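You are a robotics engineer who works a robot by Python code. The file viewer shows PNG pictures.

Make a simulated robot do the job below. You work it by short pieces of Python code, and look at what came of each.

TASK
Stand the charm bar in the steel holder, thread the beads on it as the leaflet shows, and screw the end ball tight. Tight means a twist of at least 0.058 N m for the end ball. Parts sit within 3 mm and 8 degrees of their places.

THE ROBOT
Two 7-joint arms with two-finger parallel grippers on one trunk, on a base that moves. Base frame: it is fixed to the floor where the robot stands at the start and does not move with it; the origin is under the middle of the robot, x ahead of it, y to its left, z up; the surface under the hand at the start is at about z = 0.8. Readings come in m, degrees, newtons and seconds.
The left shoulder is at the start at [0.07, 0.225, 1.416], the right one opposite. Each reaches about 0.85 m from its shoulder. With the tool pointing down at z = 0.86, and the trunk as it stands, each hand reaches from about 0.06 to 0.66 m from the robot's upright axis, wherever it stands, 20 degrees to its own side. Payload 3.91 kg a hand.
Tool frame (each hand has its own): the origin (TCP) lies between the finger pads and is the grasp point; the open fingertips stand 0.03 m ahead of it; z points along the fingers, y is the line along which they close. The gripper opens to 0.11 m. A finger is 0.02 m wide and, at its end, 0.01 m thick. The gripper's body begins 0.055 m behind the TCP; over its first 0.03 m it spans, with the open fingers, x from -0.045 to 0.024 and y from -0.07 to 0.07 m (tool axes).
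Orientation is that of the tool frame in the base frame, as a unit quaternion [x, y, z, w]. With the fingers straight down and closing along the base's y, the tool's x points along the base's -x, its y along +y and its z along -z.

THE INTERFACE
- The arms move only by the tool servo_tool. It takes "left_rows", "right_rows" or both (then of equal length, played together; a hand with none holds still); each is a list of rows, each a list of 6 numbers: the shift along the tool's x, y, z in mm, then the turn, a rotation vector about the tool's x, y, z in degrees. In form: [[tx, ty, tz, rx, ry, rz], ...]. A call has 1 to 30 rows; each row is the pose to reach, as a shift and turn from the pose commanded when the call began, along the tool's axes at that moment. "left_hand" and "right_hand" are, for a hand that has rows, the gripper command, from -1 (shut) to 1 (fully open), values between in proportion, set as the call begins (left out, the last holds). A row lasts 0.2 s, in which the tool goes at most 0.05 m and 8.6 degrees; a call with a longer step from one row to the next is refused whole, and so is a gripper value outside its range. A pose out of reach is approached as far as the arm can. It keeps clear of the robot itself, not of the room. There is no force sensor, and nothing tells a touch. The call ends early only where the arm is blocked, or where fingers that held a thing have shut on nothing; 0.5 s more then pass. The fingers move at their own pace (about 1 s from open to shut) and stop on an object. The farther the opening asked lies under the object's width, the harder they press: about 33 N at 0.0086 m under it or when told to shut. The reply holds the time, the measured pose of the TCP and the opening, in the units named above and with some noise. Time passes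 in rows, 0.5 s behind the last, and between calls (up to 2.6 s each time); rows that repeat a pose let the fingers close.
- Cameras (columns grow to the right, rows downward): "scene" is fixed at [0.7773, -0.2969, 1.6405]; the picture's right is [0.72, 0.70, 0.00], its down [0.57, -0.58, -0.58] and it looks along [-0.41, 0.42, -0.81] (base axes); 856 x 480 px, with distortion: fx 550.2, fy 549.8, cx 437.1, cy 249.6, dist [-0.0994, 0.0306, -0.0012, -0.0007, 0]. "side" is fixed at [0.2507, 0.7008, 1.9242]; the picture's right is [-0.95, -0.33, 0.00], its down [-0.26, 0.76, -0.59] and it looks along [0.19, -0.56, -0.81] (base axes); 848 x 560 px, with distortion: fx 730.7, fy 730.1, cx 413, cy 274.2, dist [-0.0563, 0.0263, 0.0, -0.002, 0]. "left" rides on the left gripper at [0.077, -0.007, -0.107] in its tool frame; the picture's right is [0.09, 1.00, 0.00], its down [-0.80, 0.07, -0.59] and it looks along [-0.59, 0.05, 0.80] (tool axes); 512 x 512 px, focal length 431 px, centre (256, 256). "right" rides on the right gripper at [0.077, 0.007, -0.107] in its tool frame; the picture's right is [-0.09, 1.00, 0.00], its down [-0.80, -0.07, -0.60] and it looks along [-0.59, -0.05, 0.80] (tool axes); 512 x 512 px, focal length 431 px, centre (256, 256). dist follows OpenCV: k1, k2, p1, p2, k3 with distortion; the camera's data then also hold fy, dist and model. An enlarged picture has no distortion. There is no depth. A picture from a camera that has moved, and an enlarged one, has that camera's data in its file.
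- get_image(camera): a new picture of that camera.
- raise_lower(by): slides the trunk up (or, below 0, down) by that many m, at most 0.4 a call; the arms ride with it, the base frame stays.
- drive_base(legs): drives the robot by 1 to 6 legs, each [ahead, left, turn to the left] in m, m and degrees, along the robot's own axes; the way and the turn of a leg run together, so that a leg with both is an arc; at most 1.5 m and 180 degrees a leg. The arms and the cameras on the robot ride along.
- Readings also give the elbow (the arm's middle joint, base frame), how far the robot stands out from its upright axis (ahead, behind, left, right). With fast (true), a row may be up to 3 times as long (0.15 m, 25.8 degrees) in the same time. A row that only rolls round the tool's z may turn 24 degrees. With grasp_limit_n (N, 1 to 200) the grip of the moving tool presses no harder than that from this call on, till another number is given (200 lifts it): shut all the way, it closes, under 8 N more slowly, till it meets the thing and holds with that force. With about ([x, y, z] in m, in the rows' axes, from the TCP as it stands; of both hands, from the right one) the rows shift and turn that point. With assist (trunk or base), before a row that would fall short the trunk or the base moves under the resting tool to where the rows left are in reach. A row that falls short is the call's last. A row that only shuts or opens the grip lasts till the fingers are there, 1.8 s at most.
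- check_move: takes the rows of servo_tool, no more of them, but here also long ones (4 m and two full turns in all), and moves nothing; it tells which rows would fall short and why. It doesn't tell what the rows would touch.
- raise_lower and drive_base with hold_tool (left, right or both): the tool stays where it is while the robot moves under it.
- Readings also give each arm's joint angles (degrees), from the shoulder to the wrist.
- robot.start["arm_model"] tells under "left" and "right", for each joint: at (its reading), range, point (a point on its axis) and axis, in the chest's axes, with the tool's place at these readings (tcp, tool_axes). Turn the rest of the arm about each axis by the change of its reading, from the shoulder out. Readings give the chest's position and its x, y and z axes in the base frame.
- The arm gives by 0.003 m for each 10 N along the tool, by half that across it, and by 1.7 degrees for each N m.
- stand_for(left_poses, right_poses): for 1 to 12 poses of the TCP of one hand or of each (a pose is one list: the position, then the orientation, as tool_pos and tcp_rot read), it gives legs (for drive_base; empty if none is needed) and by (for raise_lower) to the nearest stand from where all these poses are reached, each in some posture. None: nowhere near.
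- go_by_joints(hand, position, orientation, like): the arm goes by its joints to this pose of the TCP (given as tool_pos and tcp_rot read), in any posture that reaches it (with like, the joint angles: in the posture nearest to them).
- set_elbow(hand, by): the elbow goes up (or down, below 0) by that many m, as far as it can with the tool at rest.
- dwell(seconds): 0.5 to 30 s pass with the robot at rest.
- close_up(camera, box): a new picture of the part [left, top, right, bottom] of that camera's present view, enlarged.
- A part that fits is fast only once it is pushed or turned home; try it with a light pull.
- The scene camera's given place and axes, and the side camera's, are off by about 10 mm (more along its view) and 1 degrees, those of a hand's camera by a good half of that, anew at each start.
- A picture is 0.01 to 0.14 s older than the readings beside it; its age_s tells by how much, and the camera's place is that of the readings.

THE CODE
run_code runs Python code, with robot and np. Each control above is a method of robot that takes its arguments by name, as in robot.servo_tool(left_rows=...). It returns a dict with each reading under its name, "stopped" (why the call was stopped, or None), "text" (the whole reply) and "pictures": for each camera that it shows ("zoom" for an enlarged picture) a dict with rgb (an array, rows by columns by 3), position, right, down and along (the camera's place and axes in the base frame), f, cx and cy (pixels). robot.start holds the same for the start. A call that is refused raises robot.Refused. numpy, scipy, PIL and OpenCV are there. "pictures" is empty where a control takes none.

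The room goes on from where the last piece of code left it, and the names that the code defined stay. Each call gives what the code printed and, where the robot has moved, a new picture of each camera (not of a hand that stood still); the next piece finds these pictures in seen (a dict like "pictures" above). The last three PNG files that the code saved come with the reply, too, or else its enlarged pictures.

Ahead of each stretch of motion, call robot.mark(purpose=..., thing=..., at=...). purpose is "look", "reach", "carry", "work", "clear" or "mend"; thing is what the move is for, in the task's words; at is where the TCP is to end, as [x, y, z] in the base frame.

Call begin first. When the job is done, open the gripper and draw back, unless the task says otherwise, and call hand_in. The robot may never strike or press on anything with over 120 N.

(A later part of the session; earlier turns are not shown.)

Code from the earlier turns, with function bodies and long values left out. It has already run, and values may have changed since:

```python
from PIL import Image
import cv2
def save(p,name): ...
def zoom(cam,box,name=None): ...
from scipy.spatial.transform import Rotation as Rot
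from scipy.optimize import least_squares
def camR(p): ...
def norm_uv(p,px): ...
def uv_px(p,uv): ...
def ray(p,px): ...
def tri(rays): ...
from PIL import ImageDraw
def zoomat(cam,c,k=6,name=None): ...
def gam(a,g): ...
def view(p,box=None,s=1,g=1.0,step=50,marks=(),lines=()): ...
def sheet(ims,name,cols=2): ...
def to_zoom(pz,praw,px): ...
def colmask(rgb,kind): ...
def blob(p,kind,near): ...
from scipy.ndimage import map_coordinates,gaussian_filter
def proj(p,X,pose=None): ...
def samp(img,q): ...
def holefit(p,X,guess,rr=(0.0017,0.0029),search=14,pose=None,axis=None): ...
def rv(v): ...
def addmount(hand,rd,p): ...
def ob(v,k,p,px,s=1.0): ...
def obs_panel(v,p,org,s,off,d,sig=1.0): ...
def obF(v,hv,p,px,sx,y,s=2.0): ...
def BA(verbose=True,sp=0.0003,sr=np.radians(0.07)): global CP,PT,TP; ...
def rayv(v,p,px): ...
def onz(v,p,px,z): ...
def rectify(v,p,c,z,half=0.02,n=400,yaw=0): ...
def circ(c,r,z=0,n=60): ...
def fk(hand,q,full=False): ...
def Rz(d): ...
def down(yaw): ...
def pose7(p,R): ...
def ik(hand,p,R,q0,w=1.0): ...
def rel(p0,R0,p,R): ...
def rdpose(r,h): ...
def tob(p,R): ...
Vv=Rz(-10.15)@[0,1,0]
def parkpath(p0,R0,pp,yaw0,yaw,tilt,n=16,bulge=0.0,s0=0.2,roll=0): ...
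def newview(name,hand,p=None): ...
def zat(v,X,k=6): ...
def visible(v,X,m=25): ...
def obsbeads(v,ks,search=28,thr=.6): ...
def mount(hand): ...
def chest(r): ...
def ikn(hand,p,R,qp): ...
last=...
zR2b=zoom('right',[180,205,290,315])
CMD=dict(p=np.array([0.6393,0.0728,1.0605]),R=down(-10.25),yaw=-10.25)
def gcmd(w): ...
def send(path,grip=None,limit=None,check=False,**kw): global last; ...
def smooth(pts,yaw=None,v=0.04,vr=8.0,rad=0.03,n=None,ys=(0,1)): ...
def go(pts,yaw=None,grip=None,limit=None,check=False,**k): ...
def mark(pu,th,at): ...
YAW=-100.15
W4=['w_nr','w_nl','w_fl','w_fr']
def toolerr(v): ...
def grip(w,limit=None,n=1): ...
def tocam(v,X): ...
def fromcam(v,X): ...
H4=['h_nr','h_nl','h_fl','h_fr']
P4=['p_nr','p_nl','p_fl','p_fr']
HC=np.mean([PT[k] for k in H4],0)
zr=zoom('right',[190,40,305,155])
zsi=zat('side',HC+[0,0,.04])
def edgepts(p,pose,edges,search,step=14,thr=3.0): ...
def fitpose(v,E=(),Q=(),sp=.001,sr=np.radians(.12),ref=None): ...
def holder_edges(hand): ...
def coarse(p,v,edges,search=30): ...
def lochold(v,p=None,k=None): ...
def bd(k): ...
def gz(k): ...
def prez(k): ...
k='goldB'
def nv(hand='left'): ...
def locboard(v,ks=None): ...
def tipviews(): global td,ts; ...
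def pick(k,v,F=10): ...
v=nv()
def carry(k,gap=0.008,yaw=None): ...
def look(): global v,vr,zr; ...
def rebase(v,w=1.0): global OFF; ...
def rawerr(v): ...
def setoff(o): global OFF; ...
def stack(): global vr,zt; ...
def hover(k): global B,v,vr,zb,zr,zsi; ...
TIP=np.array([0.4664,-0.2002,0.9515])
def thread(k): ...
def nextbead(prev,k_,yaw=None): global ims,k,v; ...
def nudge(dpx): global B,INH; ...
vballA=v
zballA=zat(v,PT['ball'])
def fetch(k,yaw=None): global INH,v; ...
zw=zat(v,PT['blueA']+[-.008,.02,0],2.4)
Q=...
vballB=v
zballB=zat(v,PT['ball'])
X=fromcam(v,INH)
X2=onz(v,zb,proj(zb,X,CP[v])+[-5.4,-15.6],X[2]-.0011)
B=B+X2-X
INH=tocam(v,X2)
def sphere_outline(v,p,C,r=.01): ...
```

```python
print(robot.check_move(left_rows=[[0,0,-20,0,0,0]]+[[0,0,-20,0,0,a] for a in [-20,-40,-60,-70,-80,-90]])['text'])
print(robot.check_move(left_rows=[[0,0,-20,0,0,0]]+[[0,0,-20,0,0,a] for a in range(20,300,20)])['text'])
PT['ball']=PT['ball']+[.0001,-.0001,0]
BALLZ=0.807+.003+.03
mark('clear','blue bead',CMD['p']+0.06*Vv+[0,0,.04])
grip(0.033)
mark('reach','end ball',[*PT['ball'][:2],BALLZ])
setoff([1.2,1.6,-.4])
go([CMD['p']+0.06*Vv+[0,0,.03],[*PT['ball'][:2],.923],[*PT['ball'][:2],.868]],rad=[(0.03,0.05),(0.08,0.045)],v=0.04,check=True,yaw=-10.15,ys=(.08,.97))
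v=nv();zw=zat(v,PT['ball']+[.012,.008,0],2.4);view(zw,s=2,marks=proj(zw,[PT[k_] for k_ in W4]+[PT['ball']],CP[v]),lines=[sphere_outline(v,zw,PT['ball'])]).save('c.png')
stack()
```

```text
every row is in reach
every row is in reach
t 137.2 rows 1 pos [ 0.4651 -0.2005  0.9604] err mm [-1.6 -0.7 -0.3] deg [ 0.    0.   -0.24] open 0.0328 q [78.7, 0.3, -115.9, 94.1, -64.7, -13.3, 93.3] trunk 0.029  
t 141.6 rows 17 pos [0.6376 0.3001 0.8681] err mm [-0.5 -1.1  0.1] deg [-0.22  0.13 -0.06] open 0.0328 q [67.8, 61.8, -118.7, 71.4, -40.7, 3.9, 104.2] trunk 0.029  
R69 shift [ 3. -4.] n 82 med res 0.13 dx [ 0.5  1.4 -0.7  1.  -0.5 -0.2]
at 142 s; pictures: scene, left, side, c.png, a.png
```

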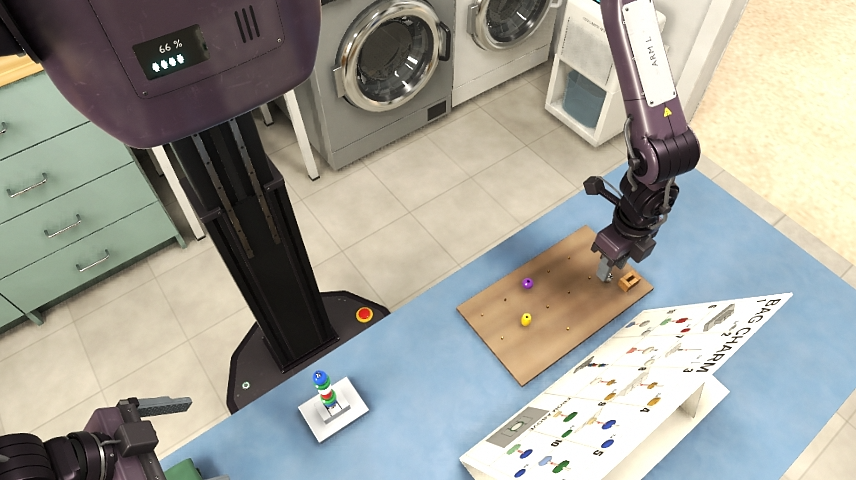

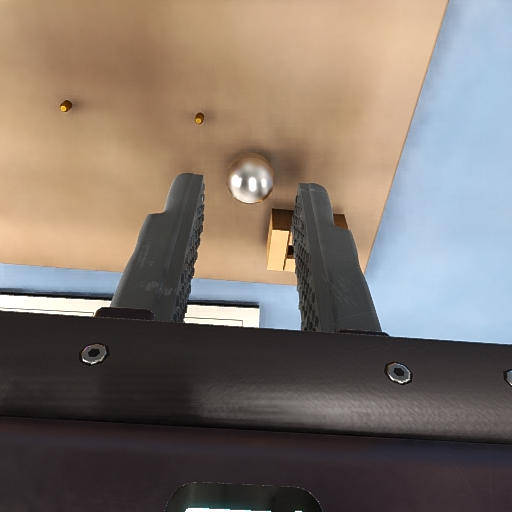

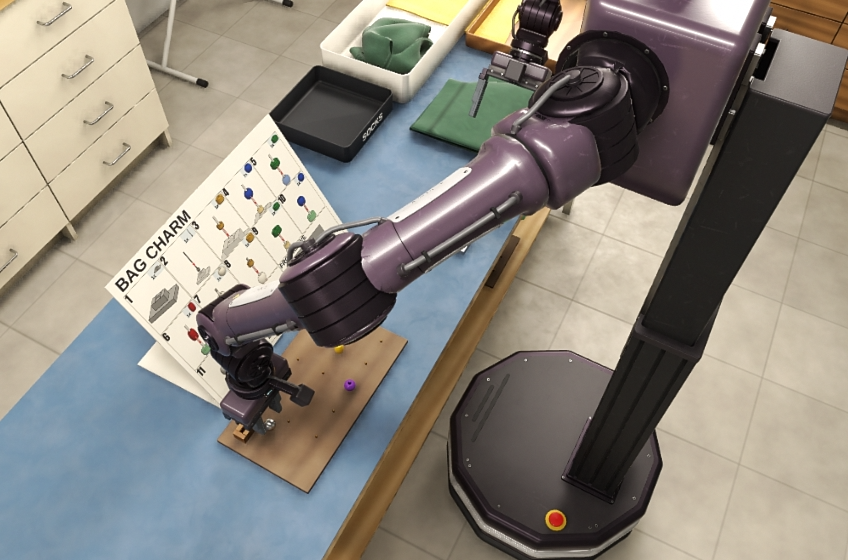

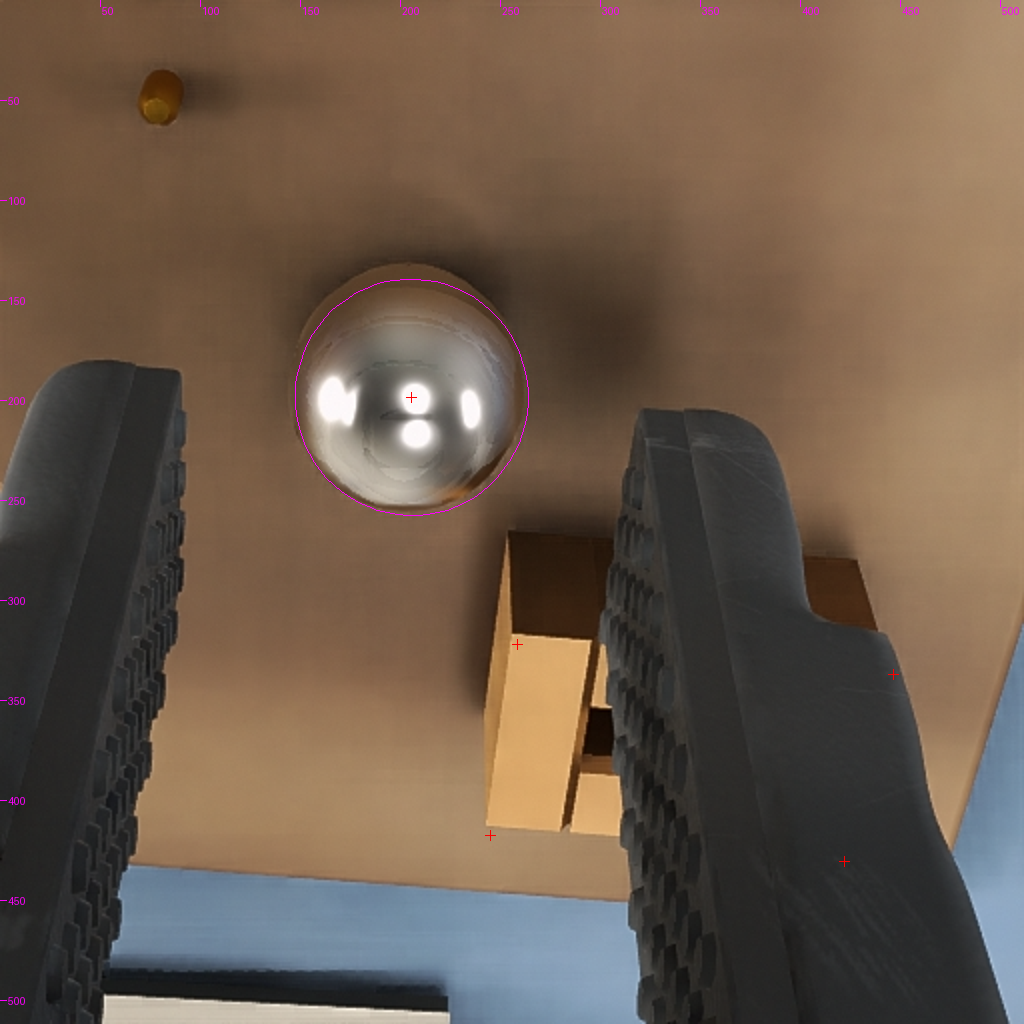

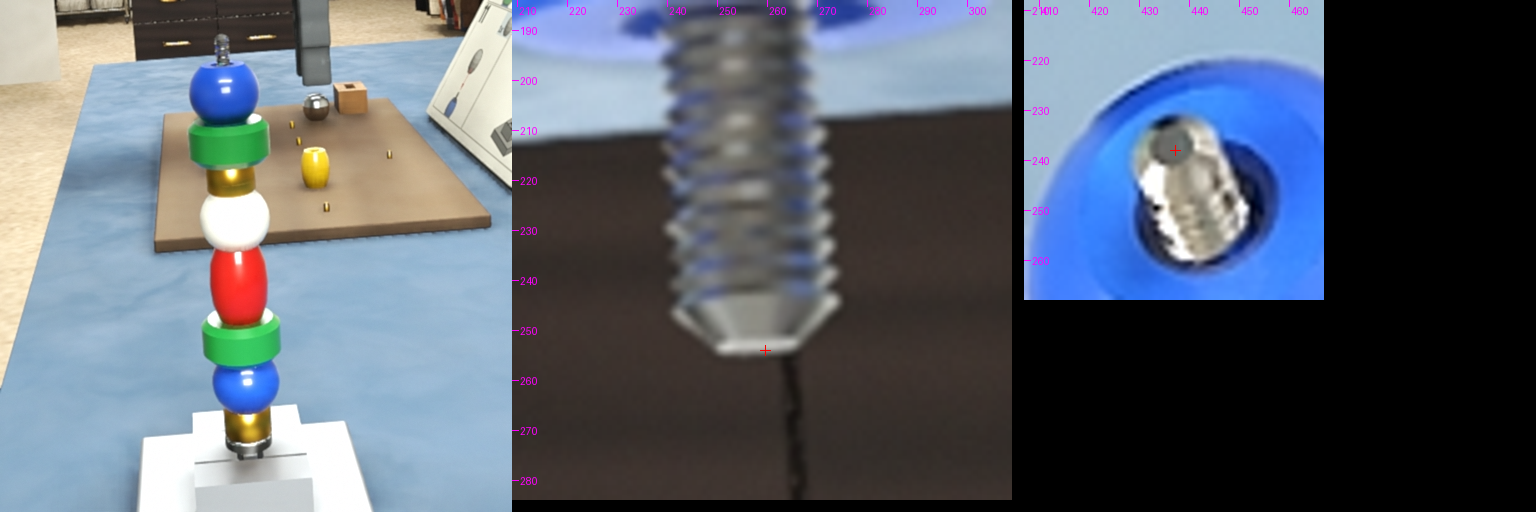

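```python
Q=[(zw,PT[a],(np.array(px)+.5)/2) for a,px in dict(w_nr=(511,633),w_fr=(486,824),wb_nr=(509,531),wb_nl=(857,560)).items()]
print(fitpose(v,Q=Q),toolerr(v),rawerr(v))
print(onz(v,zw,(409.5/2,387/2),PT['ball'][2]),PT['ball'])
rebase(v,0.7)
go([[*PT['ball'][:2],BALLZ-.0005]],v=0.012);r=grip(0,limit=12)
v=nv();zw=zat(v,PT['ball']+[.012,.008,0],2.4);view(zw,s=2,marks=proj(zw,[PT[k_] for k_ in W4]+[PT['ball']],CP[v]),lines=[sphere_outline(v,zw,PT['ball'])]).save('c.png')
```

```text
(array([ 0.0007,  0.0004,  0.0007, -0.0004, -0.0005,  0.0005]), array([ 0.7265,  0.2665, -0.2538,  0.6326, -0.0065, -0.141 , -0.3921, -0.6942])) (array([0.6371, 0.3014, 0.8682]), array([-1.0061,  0.1389,  0.2039]), array([-0.0782,  0.0441, -0.007 ])) [ 0.19  1.74 -0.2 ]
[0.638  0.3015 0.8165] [0.6381 0.3012 0.8165]
t 142.7 rows 4 pos [0.6378 0.2984 0.8395] err mm [-0.3 -2.8 -0. ] deg [-0.09  0.24 -0.06] open 0.0328 q [63.1, 57.4, -118.2, 65.3, -37.5, 5.6, 104.5] trunk 0.029  
t 144.5 rows 1 pos [0.6383 0.2992 0.84  ] err mm [ 0.2 -2.   0.5] deg [0.13 0.22 0.05] open 0.0188 q [63.2, 57.3, -118.1, 65.2, -37.8, 5.4, 104.6] trunk 0.029
at 145 s; pictures: scene, left, side, c.png
```

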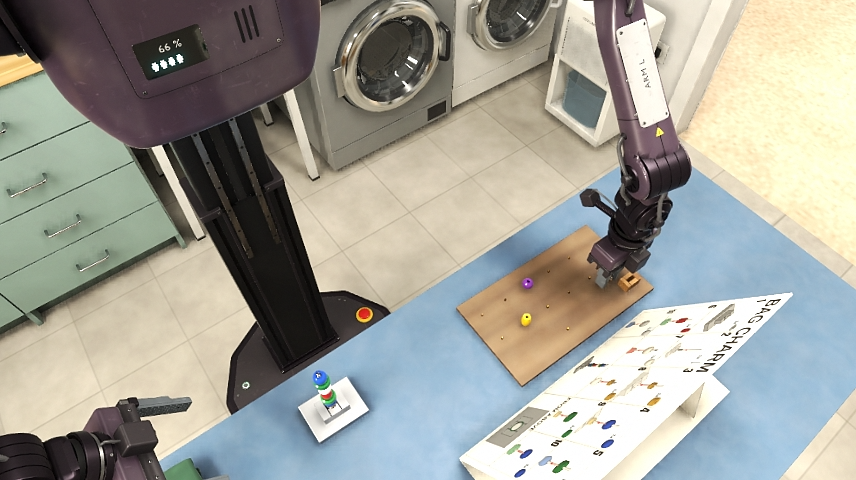

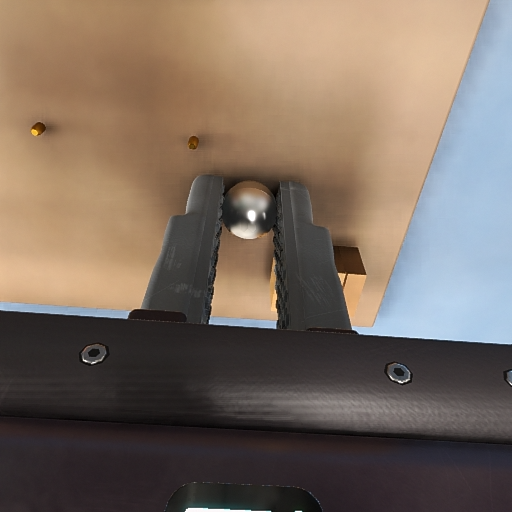

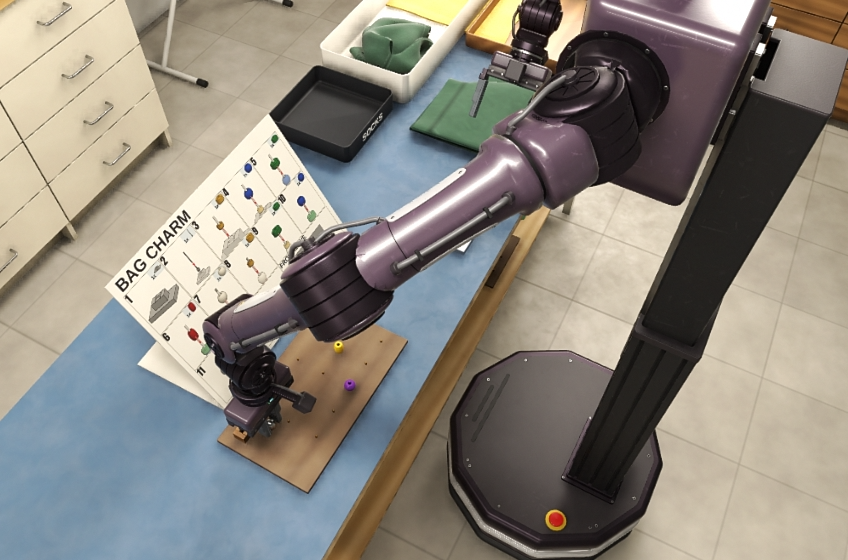

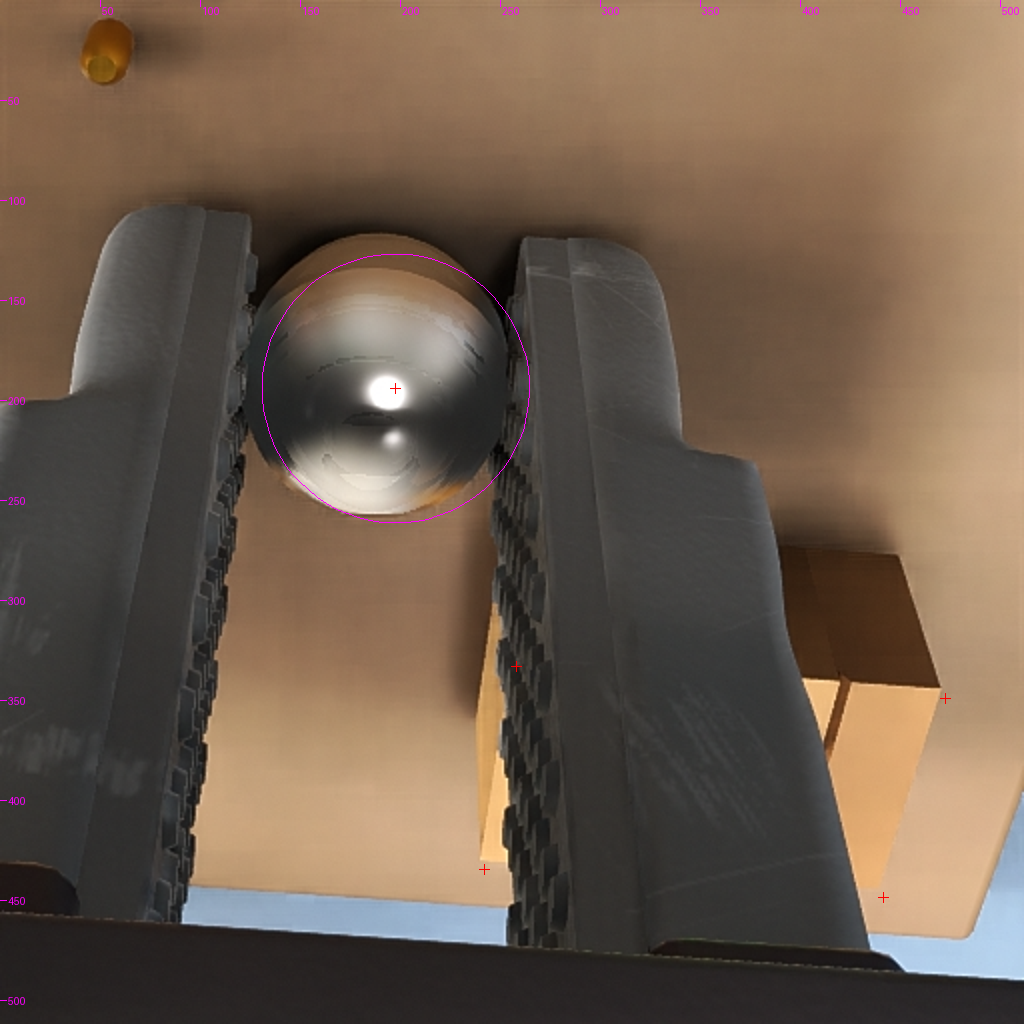

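```python
Q=[(zw,PT[a],(np.array(px)+.5)/2) for a,px in dict(w_nl=(940,687),w_fr=(480,860),wb_nl=(898,555),w_fl=(877,887)).items()]
print(fitpose(v,Q=Q),toolerr(v),rawerr(v))
C=onz(v,zw,(378/2,375/2),PT['ball'][2]);INH=tocam(v,C);print(C,TP[v][0].T@(C-TP[v][1]))
z=TIP[2]+.007+(TP[v][1][2]-.807)
mark('carry','end ball',[*TIP[:2],z-.013])
setoff([1.5,1.6,-.8])
go([[*CMD['p'][:2],0.94],[*TIP[:2],z+.05],[*TIP[:2],z]],rad=[(0.07,0.1),(0.09,0.04)],v=0.04,yaw=YAW,ys=(.07,.93),check=True)
def ballview(name='a.png'):
    global v,vr,zb,zr,zsi,C
    v=nv();vr=nv('right');_,i1=lochold(v);_,i2=lochold(vr);print(toolerr(v),'raw',rawerr(v))
    C=fromcam(v,INH);print('ball centre',C,(C-TIP)*1e3)
    zb=zat(v,C,5);zr=zat(vr,TIP+[0,0,.004]);zsi=zat('side',TIP+[0,0,.004]);o=[]
    for p,w,bx,s in [(zb,v,None,1),(zr,vr,(56,56,456,456),1.28),(zsi,'side',(339,197,509,367),3)]:
        o.append(view(p,bx,s,marks=proj(p,[TIP,C],CP[w]),lines=[sphere_outline(w,p,C)]))
    sheet(o,name,3)
ballview()
```

```text
(array([ 0.0005,  0.0003,  0.0006,  0.0005, -0.0004, -0.    ]), array([-0.0483,  0.5913, -0.3933, -0.5431, -0.3687,  0.1103,  1.0536, -0.1047])) (array([0.6381, 0.3   , 0.8405]), array([ 0.0016, -1.2171,  0.956 ]), array([0.1291, 0.1735, 0.0605])) [0.5  0.48 0.7 ]
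[0.6376 0.3003 0.8165] [0.0004 0.0002 0.024 ]
t 149.4 rows 19 pos [ 0.4644 -0.1997  0.992 ] err mm [-2.1  0.5  0. ] deg [-0.24  0.1   0.08] open 0.0188 q [80.9, 1.9, -112.2, 98.0, -68.6, -12.2, 95.7] trunk 0.029  
L71 shift [-3.  2.] n 93 med res 0.1 dx [ 0.3  0.1 -0.1  0.4 -0.5 -0.9]
R72 shift [ 1. -3.] n 77 med res 0.14 dx [ 0.5  1.3 -0.7  0.9 -0.2  0. ]
(array([ 0.4658, -0.199 ,  0.9911]), array([-0.735 ,  1.1678, -0.8719]), array([-0.2087,  0.0694,  0.1661])) raw [ 0.76  2.77 -1.67]
ball centre [ 0.466  -0.1988  0.9671] [-0.5243  1.4331 15.62  ]
at 149 s; pictures: scene, left, side, a.png
```

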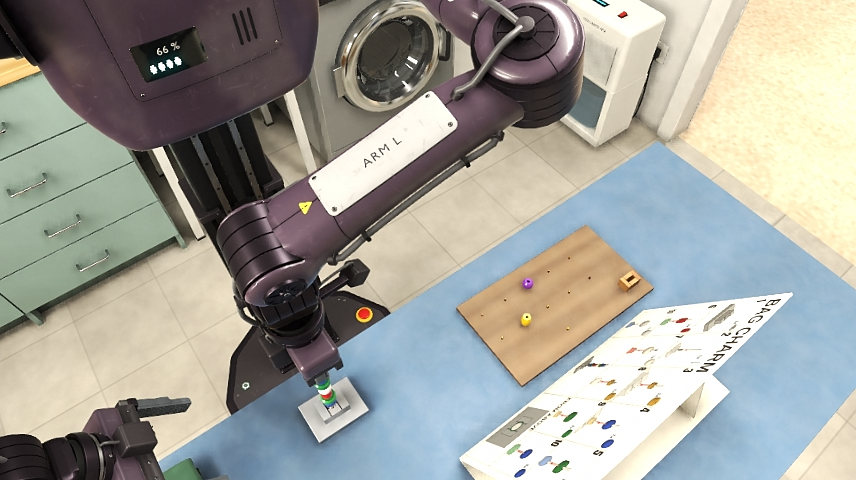

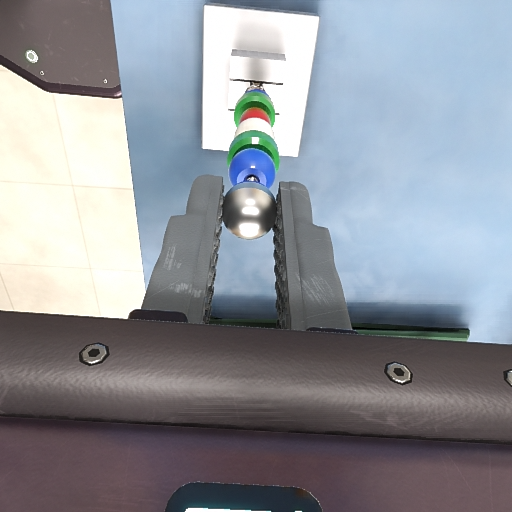

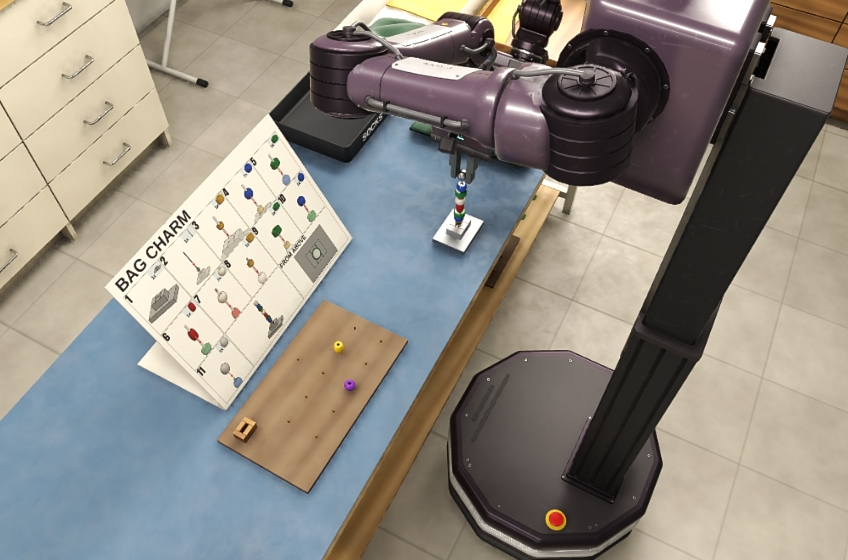

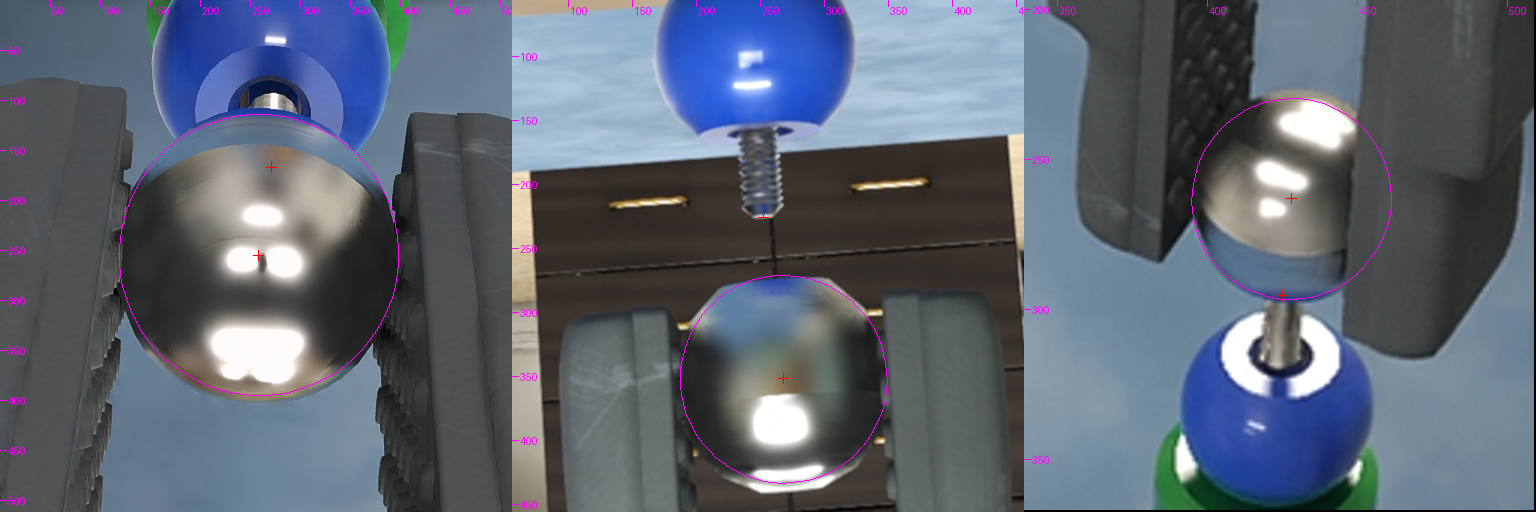

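```python
C=onz(v,zb,(258,258),C[2]+.0005);INH=tocam(v,C);print((C-TIP)*1e3)
xy=CMD['p'][:2]+(TIP[:2]-C[:2])+[-.0002,.0003];z0=CMD['p'][2]
send([(np.r_[xy,z0-d/1e3],CMD['R']) for d in [2,4,6,7.5,9,10]])
ballview()
```

```text
[-0.5834  1.5664 16.12  ]
t 150.8 rows 6 pos [ 0.4672 -0.2029  0.9828] err mm [ 0.3 -1.4  0.8] deg [-0.24  0.1   0.08] open 0.0188 q [80.0, 1.4, -112.9, 96.4, -67.7, -12.6, 94.7] trunk 0.029  
L73 shift [14. -1.] n 93 med res 0.13 dx [-1.5 -0.5 -1.4  0.4  1.1 -0.7]
R74 shift [ 2. -3.] n 75 med res 0.13 dx [ 0.5  1.3 -0.6  0.7 -0.2 -0. ]
(array([ 0.4671, -0.2007,  0.9824]), array([0.2534, 0.7988, 0.4088]), array([-0.2298,  0.0947,  0.1555])) raw [ 1.75  2.4  -0.39]
ball centre [ 0.4673 -0.2003  0.9589] [ 0.7781 -0.0777  7.4005]
at 151 s; pictures: scene, left, side, a.png
```

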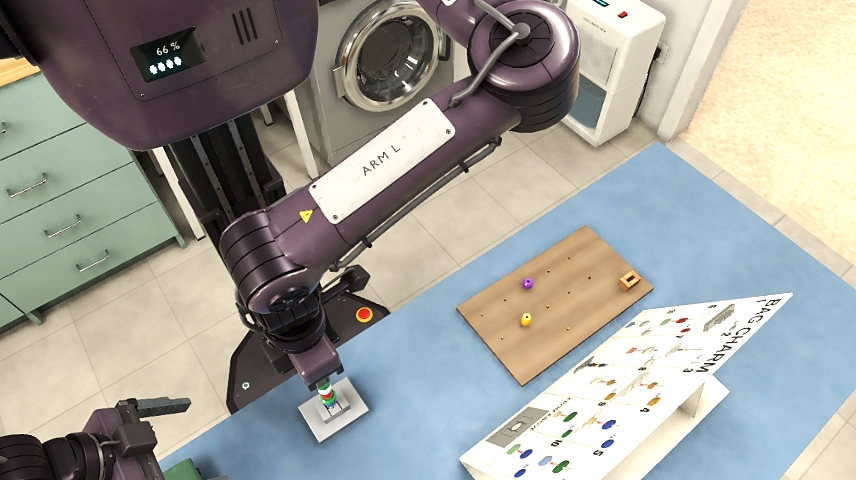

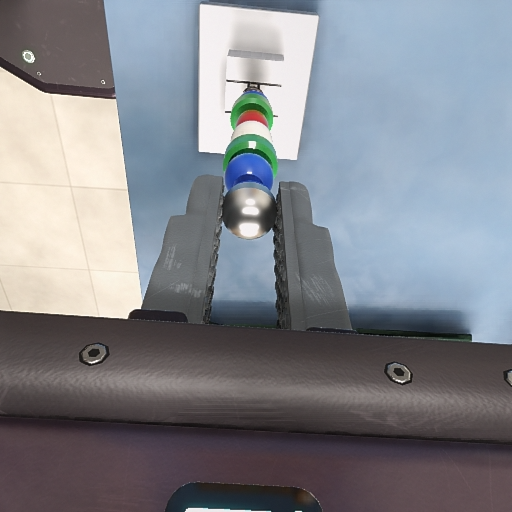

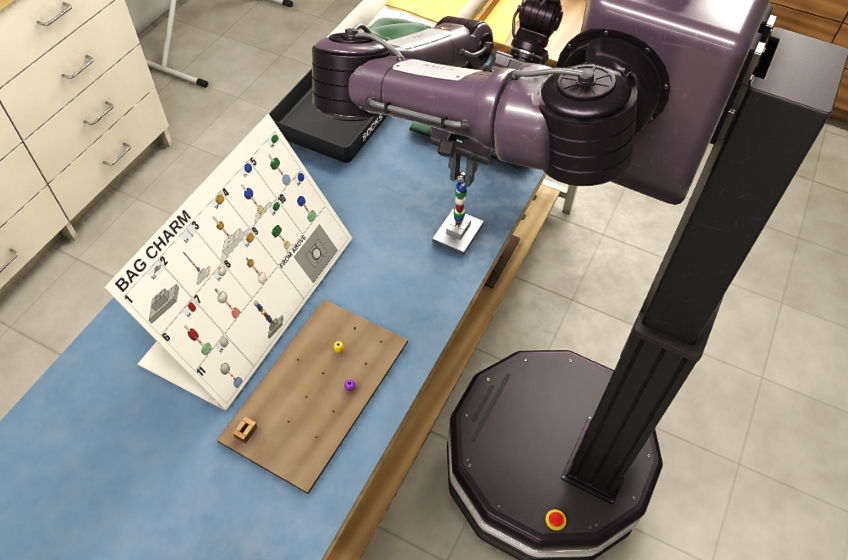

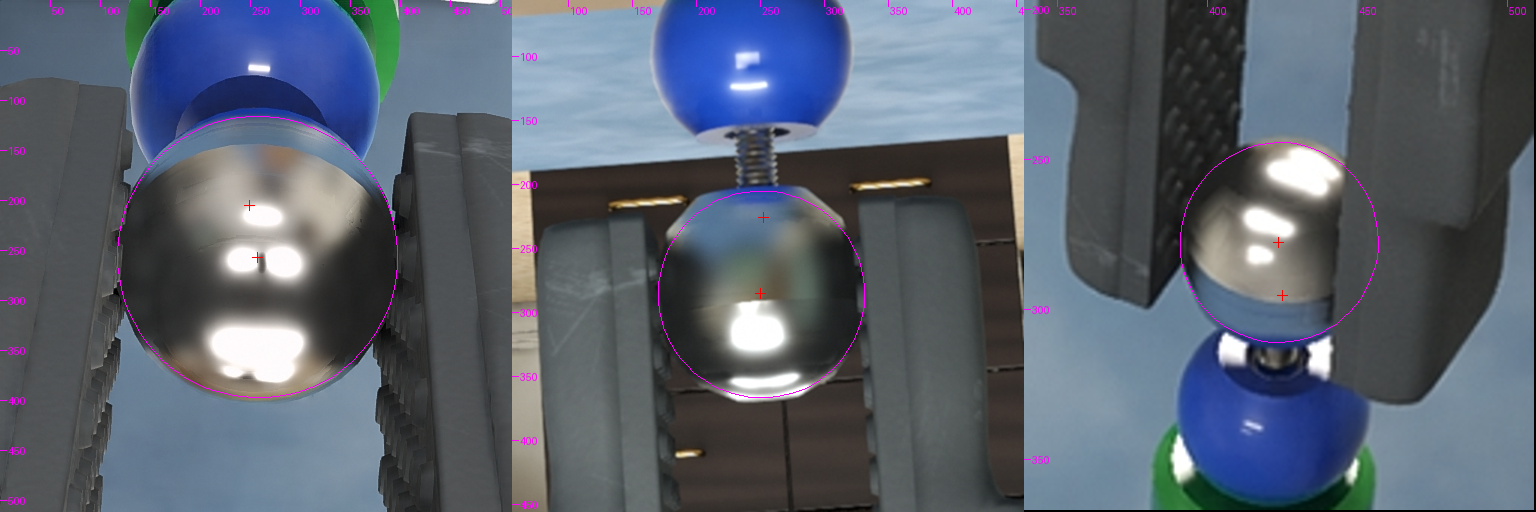

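```python
def elev(vr,p,z0=0.932,z1=0.972,hw=0.016,s=16000):
    o=CP[vr][1];d=np.r_[TIP[:2]-o[:2],0];d/=np.linalg.norm(d);a=np.cross(d,[0,0,1.])
    zz=z1-(np.arange(int((z1-z0)*s))+.5)/s;uu=(np.arange(int(2*hw*s))+.5)/s-hw
    X=np.r_[TIP[:2],0]+uu[None,:,None]*a+zz[:,None,None]*np.array([0,0,1.])
    q=proj(p,X.reshape(-1,3),CP[vr]).reshape(len(zz),len(uu),2)-.5
    im=cv2.remap(np.asarray(p['rgb']).astype(np.uint8),q[...,0].astype('f'),q[...,1].astype('f'),cv2.INTER_CUBIC)
    I=Image.fromarray(im);dr=ImageDraw.Draw(I)
    for z in np.arange(z0,z1,.001):
        y=(z1-z)*s;dr.line([0,y,10,y],fill=(255,0,255))
        if round(z*1e3)%2==0: dr.text((12,y-5),str(round(z*1e3)),fill=(255,0,255))
    return I,im,zz,uu
EL=[]
def balltop(tag=''):
    I,im,zz,uu=elev(vr,zr);EL.append(I)
    g=gaussian_filter(im.astype(float).mean(2)[:,abs(uu-.0003)<.002].mean(1),1.5);gr=abs(np.gradient(g));m=(zz>.9625)&(zz<.971)
    pk=[i for i in np.where(m)[0] if gr[i]>=gr[i-1] and gr[i]>=gr[i+1] and gr[i]>2.0]
    print(tag,'top edges',[(round(zz[i]*1e3,2),round(gr[i],1)) for i in pk[:3]])
    sheet(EL[-3:],'b.png',3)
balltop()
mark('work','end ball',[*TIP[:2],0.978])
xy=CMD['p'][:2]+[-.0005,0];z0=CMD['p'][2]
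send([(np.r_[xy,z0-d/1e3],CMD['R']) for d in [1,2]])
ballview();balltop()
```

```text
top edges [(np.float64(969.16), np.float64(24.1)), (np.float64(968.59), np.float64(10.3)), (np.float64(967.91), np.float64(11.3))]
t 151.6 rows 2 pos [ 0.466  -0.2026  0.9808] err mm [-0.4 -1.1  0.8] deg [-0.24  0.1   0.08] open 0.0188 q [79.7, 1.3, -113.1, 96.2, -67.5, -12.8, 94.6] trunk 0.029  
L75 shift [-1.  2.] n 95 med res 0.11 dx [ 0.2  0.2 -0.3 -0.3 -0.2 -0.1]
R76 shift [ 1. -3.] n 78 med res 0.11 dx [ 0.5  1.3 -0.7  0.8 -0.2  0.1]
(array([ 0.4664, -0.201 ,  0.9801]), array([0.0099, 0.4952, 0.1658]), array([-0.1662,  0.0926,  0.1362])) raw [ 1.51  2.1  -0.63]
ball centre [ 0.4665 -0.2006  0.9567] [ 0.0356 -0.3553  5.1579]
 top edges [(np.float64(968.03), np.float64(4.9)), (np.float64(967.66), np.float64(7.8)), (np.float64(967.09), np.float64(26.0))]
at 152 s; pictures: scene, side, a.png, b.png
```

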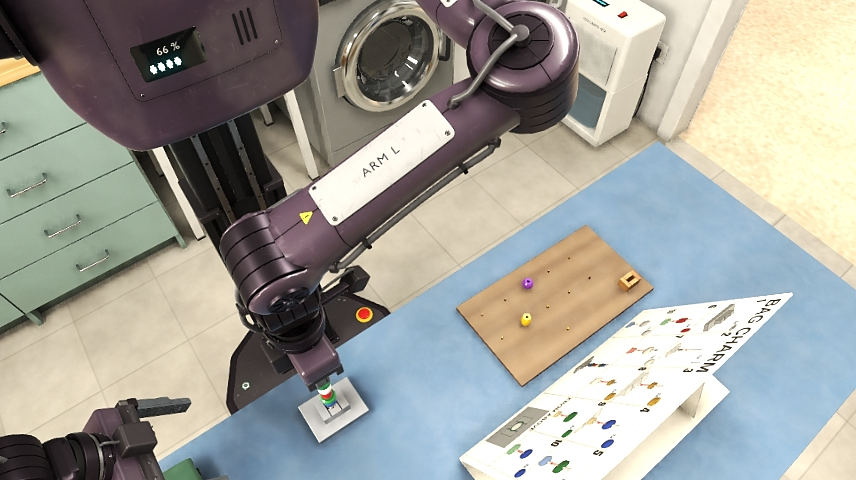

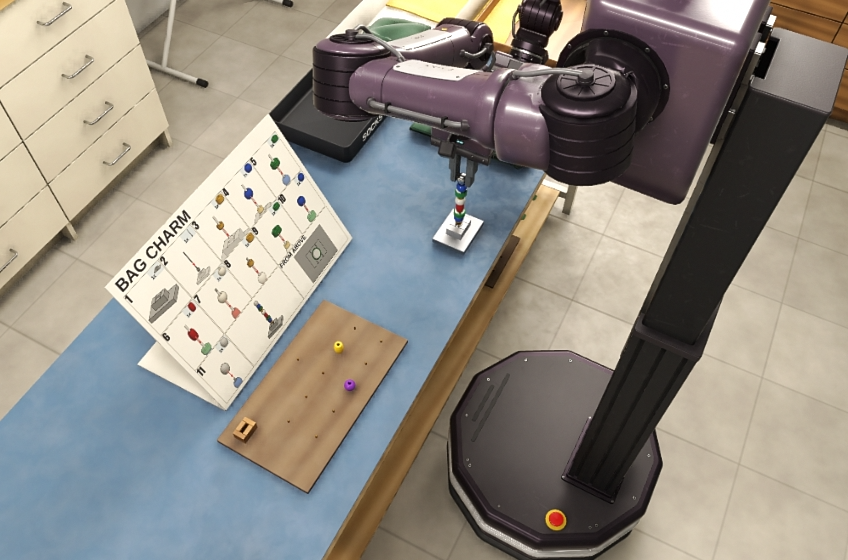

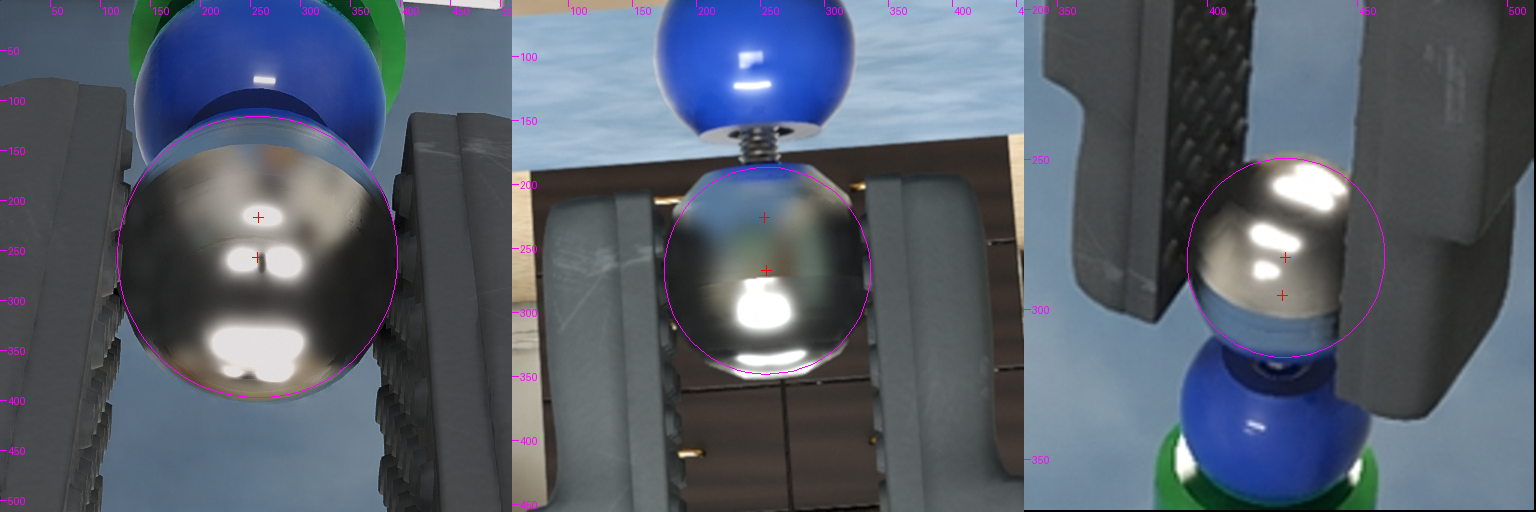

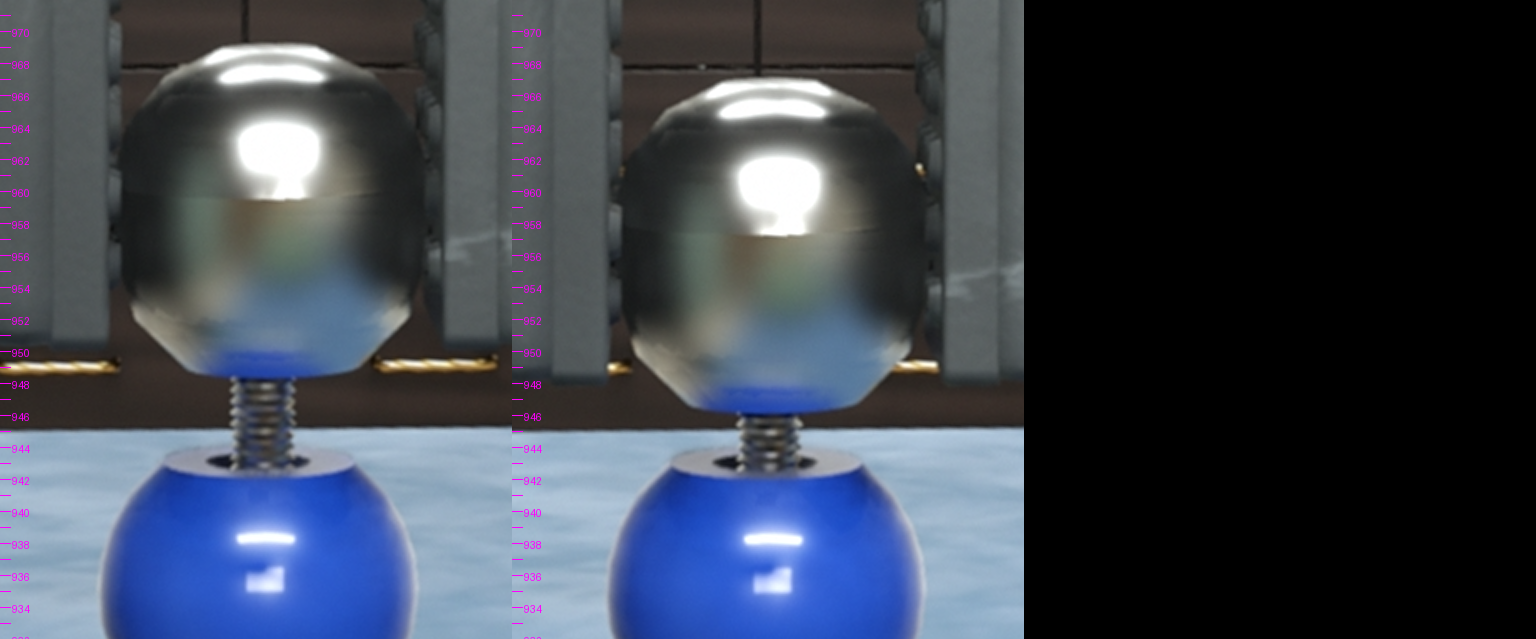

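```python
xy=CMD['p'][:2]+[0,.0003];z0=CMD['p'][2]
send([(np.r_[xy,z0-d/1e3],CMD['R']) for d in [1.4,2.7]])
ballview();balltop()
```

```text
t 152.3 rows 2 pos [ 0.4662 -0.204   0.98  ] err mm [-0.2 -2.8  2.7] deg [-0.32  0.03  0.08] open 0.0188 q [79.6, 1.2, -113.2, 95.9, -67.4, -12.9, 94.5] trunk 0.029  
L77 shift [-9.  0.] n 93 med res 0.12 dx [ 0.8 -0.2 -0.1  0.1 -1.2  0.5]
R78 shift [ 2. -4.] n 74 med res 0.09 dx [ 0.5  1.4 -0.6  0.6 -0.4 -0.1]
(array([ 0.4662, -0.2011,  0.9789]), array([-0.162 ,  0.0724,  1.6256]), array([-0.247 ,  0.0367,  0.1792])) raw [1.34 1.67 0.83]
ball centre [ 0.4664 -0.2007  0.9554] [-0.1136 -0.5111  3.9173]
 top edges [(np.float64(968.16), np.float64(4.2)), (np.float64(967.84), np.float64(6.6)), (np.float64(967.53), np.float64(2.8))]
at 152 s; pictures: scene, side, a.png, b.png
```

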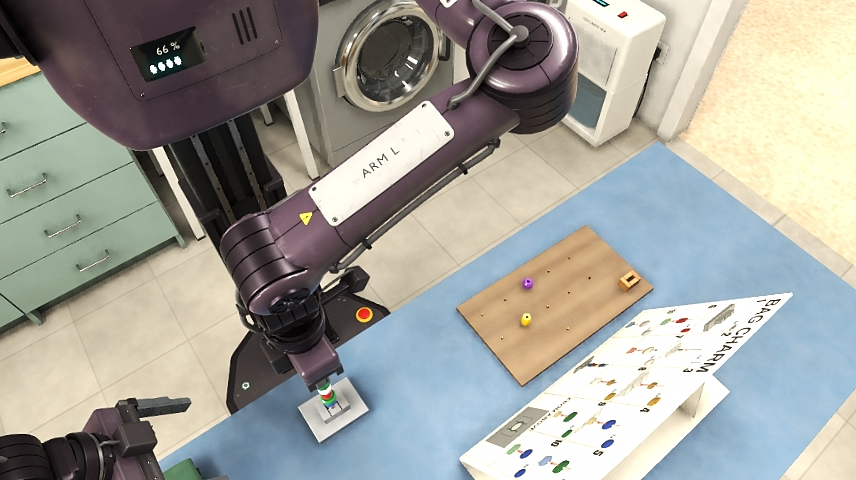

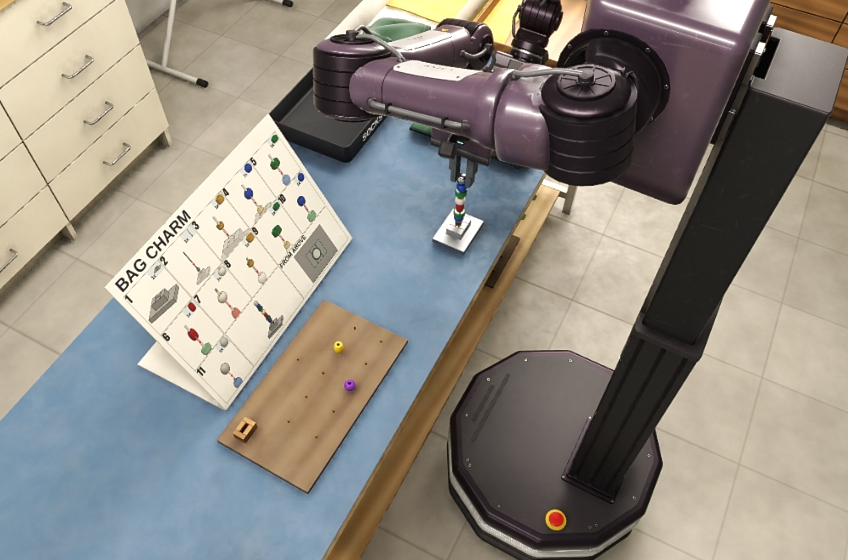

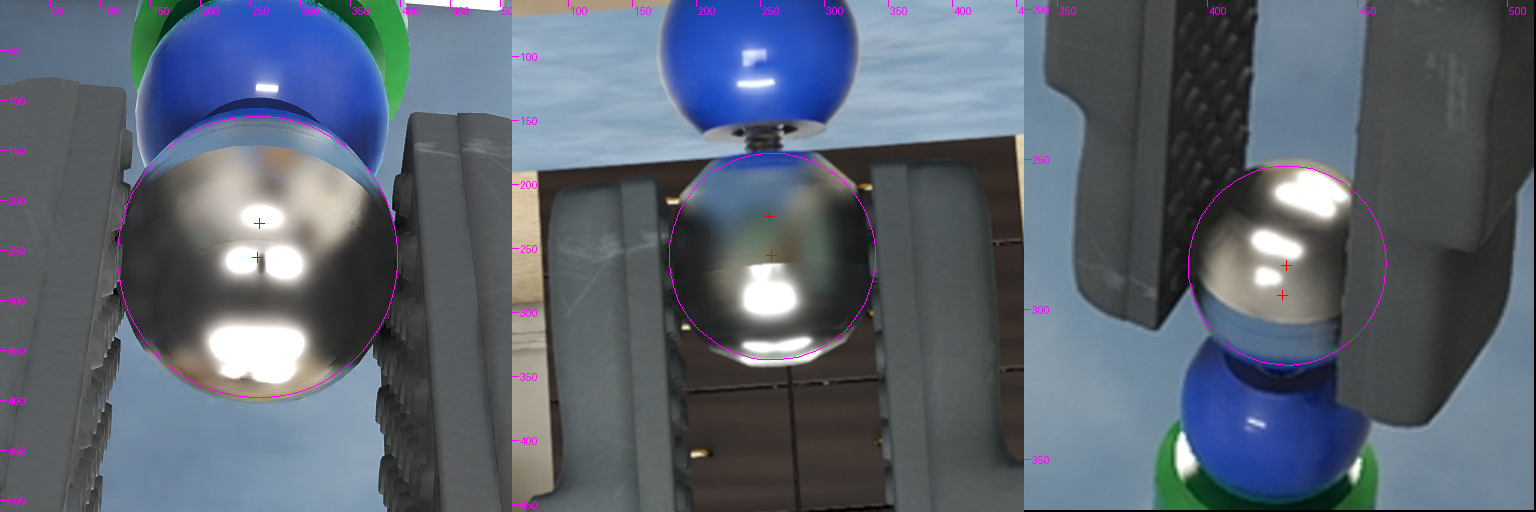

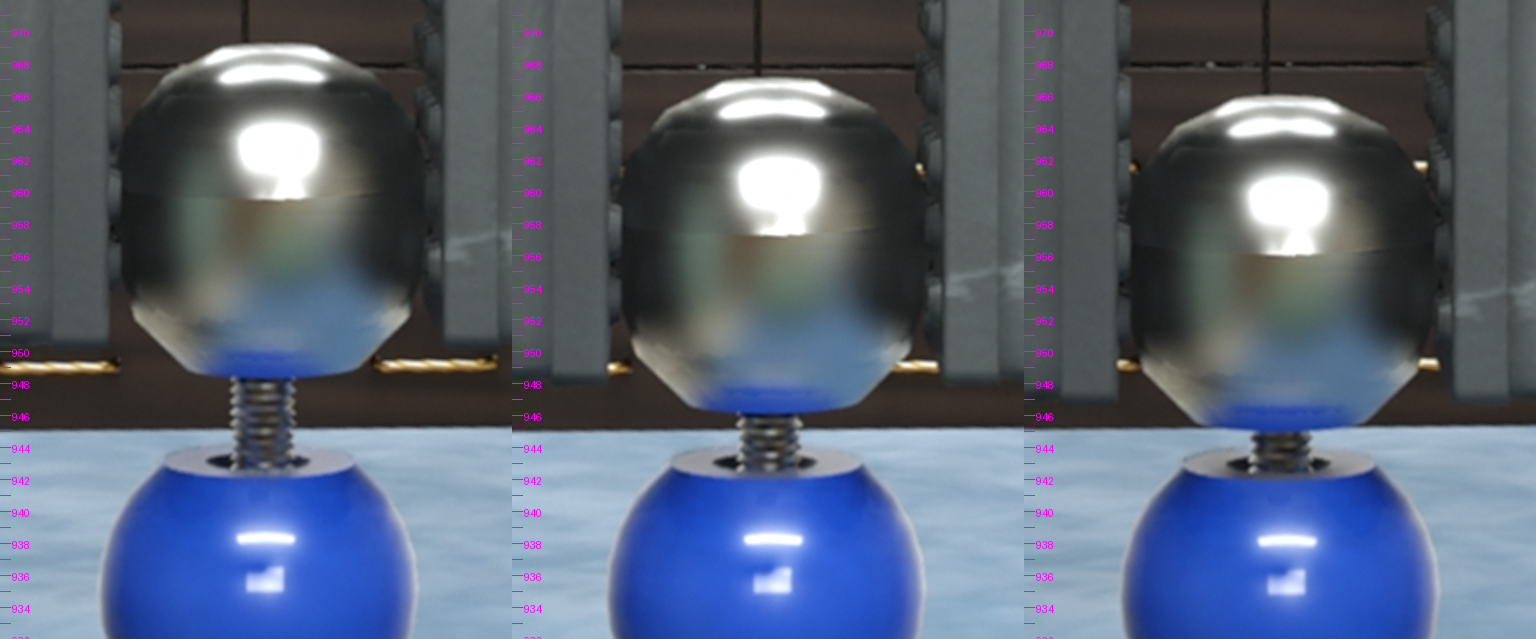

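```python
def roll(deg,step=22,grip_=None,limit=None,dp=(0,0,0)):
    n=int(np.ceil(abs(deg)/step));w=np.ones(n+1 if n>3 else n)
    if n>3: w[0]=w[-1]=.5
    ss=np.cumsum(w)/w.sum();y0=CMD['yaw'];global last
    sh=CMD['R'].T@np.array(dp,float)*1e3
    rows=[[*(float(x) for x in sh*s),0,0,float(deg*s)] for s in ss];kw={}
    if grip_ is not None: kw['left_hand']=gcmd(grip_)
    if limit is not None: kw['grasp_limit_n']=limit
    r=robot.servo_tool(left_rows=rows,**kw);last=r
    CMD['yaw']=y0-deg;CMD['R']=down(CMD['yaw']);CMD['p']=CMD['p']+dp
    pm,Rm=rdpose(r,'left')
    print('t',r['t'],'yaw',CMD['yaw'],'err',((pm-CMD['p'])*1e3).round(1),np.degrees(Rot.from_matrix(Rm@CMD['R'].T).as_rotvec()).round(2),'open',r['left_opening'],'q',r['left_joint angles'],r['stopped'] or '')
    if r['stopped']: print(r['text']);raise Exception('stopped')
def holder_edges(hand):
    P={k:PT[k] for k in H4};dz=np.array([0,0,-.018]);ks=H4+H4[:1]
    e=[(P[a],P[b]) for a,b in zip(ks,ks[1:])]
    o=np.array([.405,-.51,1]) if hand=='right' else CMD['p']+CMD['R']@[.077,-.007,-.107]
    for a,b in zip(ks,ks[1:]):
        m=(P[a]+P[b])/2;n=(m-HC)/np.linalg.norm(m-HC)
        if (o-m)@n>.03: e+=[(P[a]+dz,P[b]+dz),(P[a],P[a]+dz),(P[b],P[b]+dz)]
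    return e
def holderpose():
    # holder's shift and turn, from the fixed scene camera
    p=zat('scene',HC-[0,0,.018]);ks=P4+P4[:1];c=np.mean([PT[k] for k in P4],0)
    ed=[(PT[a],PT[b]) for a,b in zip(ks,ks[1:])]
    E=edgepts(p,CP['scene'],ed,12,step=6,thr=4)
    def f(x): return np.array([(proj(p,Rz(x[2])@(X-c)+c+[x[0]/1e3,x[1]/1e3,0],CP['scene'])-q)@n for _,X,q,n in E])
    o=least_squares(f,np.zeros(3),loss='soft_l1');o=least_squares(f,o.x,loss='cauchy');print('holder mm,mm,deg',o.x.round(2),len(E),np.median(abs(o.fun)).round(2));return o.x
def balltop(tag=''):
    I,im,zz,uu=elev(vr,zr);EL.append(I)
    g=gaussian_filter(im.astype(float).mean(2)[:,abs(uu-.0003)<.002].mean(1),1.5);gr=np.gradient(g);m=(zz>.9625)&(zz<.9673)
    pk=[i for i in np.where(m)[0] if gr[i]>=gr[i-1] and gr[i]>=gr[i+1] and gr[i]>3.0]
    print(tag,'top edges',[(float(round(zz[i]*1e3,2)),float(round(gr[i],1))) for i in pk[:3]])
    sheet(EL[-3:],'b.png',3)
holderpose()
roll(180,step=20,grip_=0,limit=8)
holderpose();ballview();balltop()
```

```text
holder mm,mm,deg [-0.14 -0.12  0.02] 190 0.4
t 154.7 yaw -280.15 err [ 0.1 -0.4  0.2] [-0.03  0.57  0.17] open 0.0188 q [91.6, -5.7, -125.8, 98.2, -53.8, -3.1, -77.5] 
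holder mm,mm,deg [-0.13 -0.15 -0.01] 189 0.37
L79 shift [-6. -2.] n 86 med res 0.08 dx [-0.5  0.5 -1.1  0.4  0.2  1.4]
R80 shift [ 1. -3.] n 85 med res 0.13 dx [ 0.4  1.1 -0.7  1.2 -0.4 -0.1]
(array([ 0.4664, -0.2006,  0.9779]), array([-0.0071,  0.5615,  0.6305]), array([-0.1008,  0.4797,  0.1883])) raw [ 1.49  2.16 -0.17]
ball centre [ 0.466  -0.2011  0.9544] [-0.4997 -0.9306  2.9274]
 top edges [(965.78, 24.5), (964.09, 6.4)]
at 155 s; pictures: scene, left, side, a.png, b.png
```

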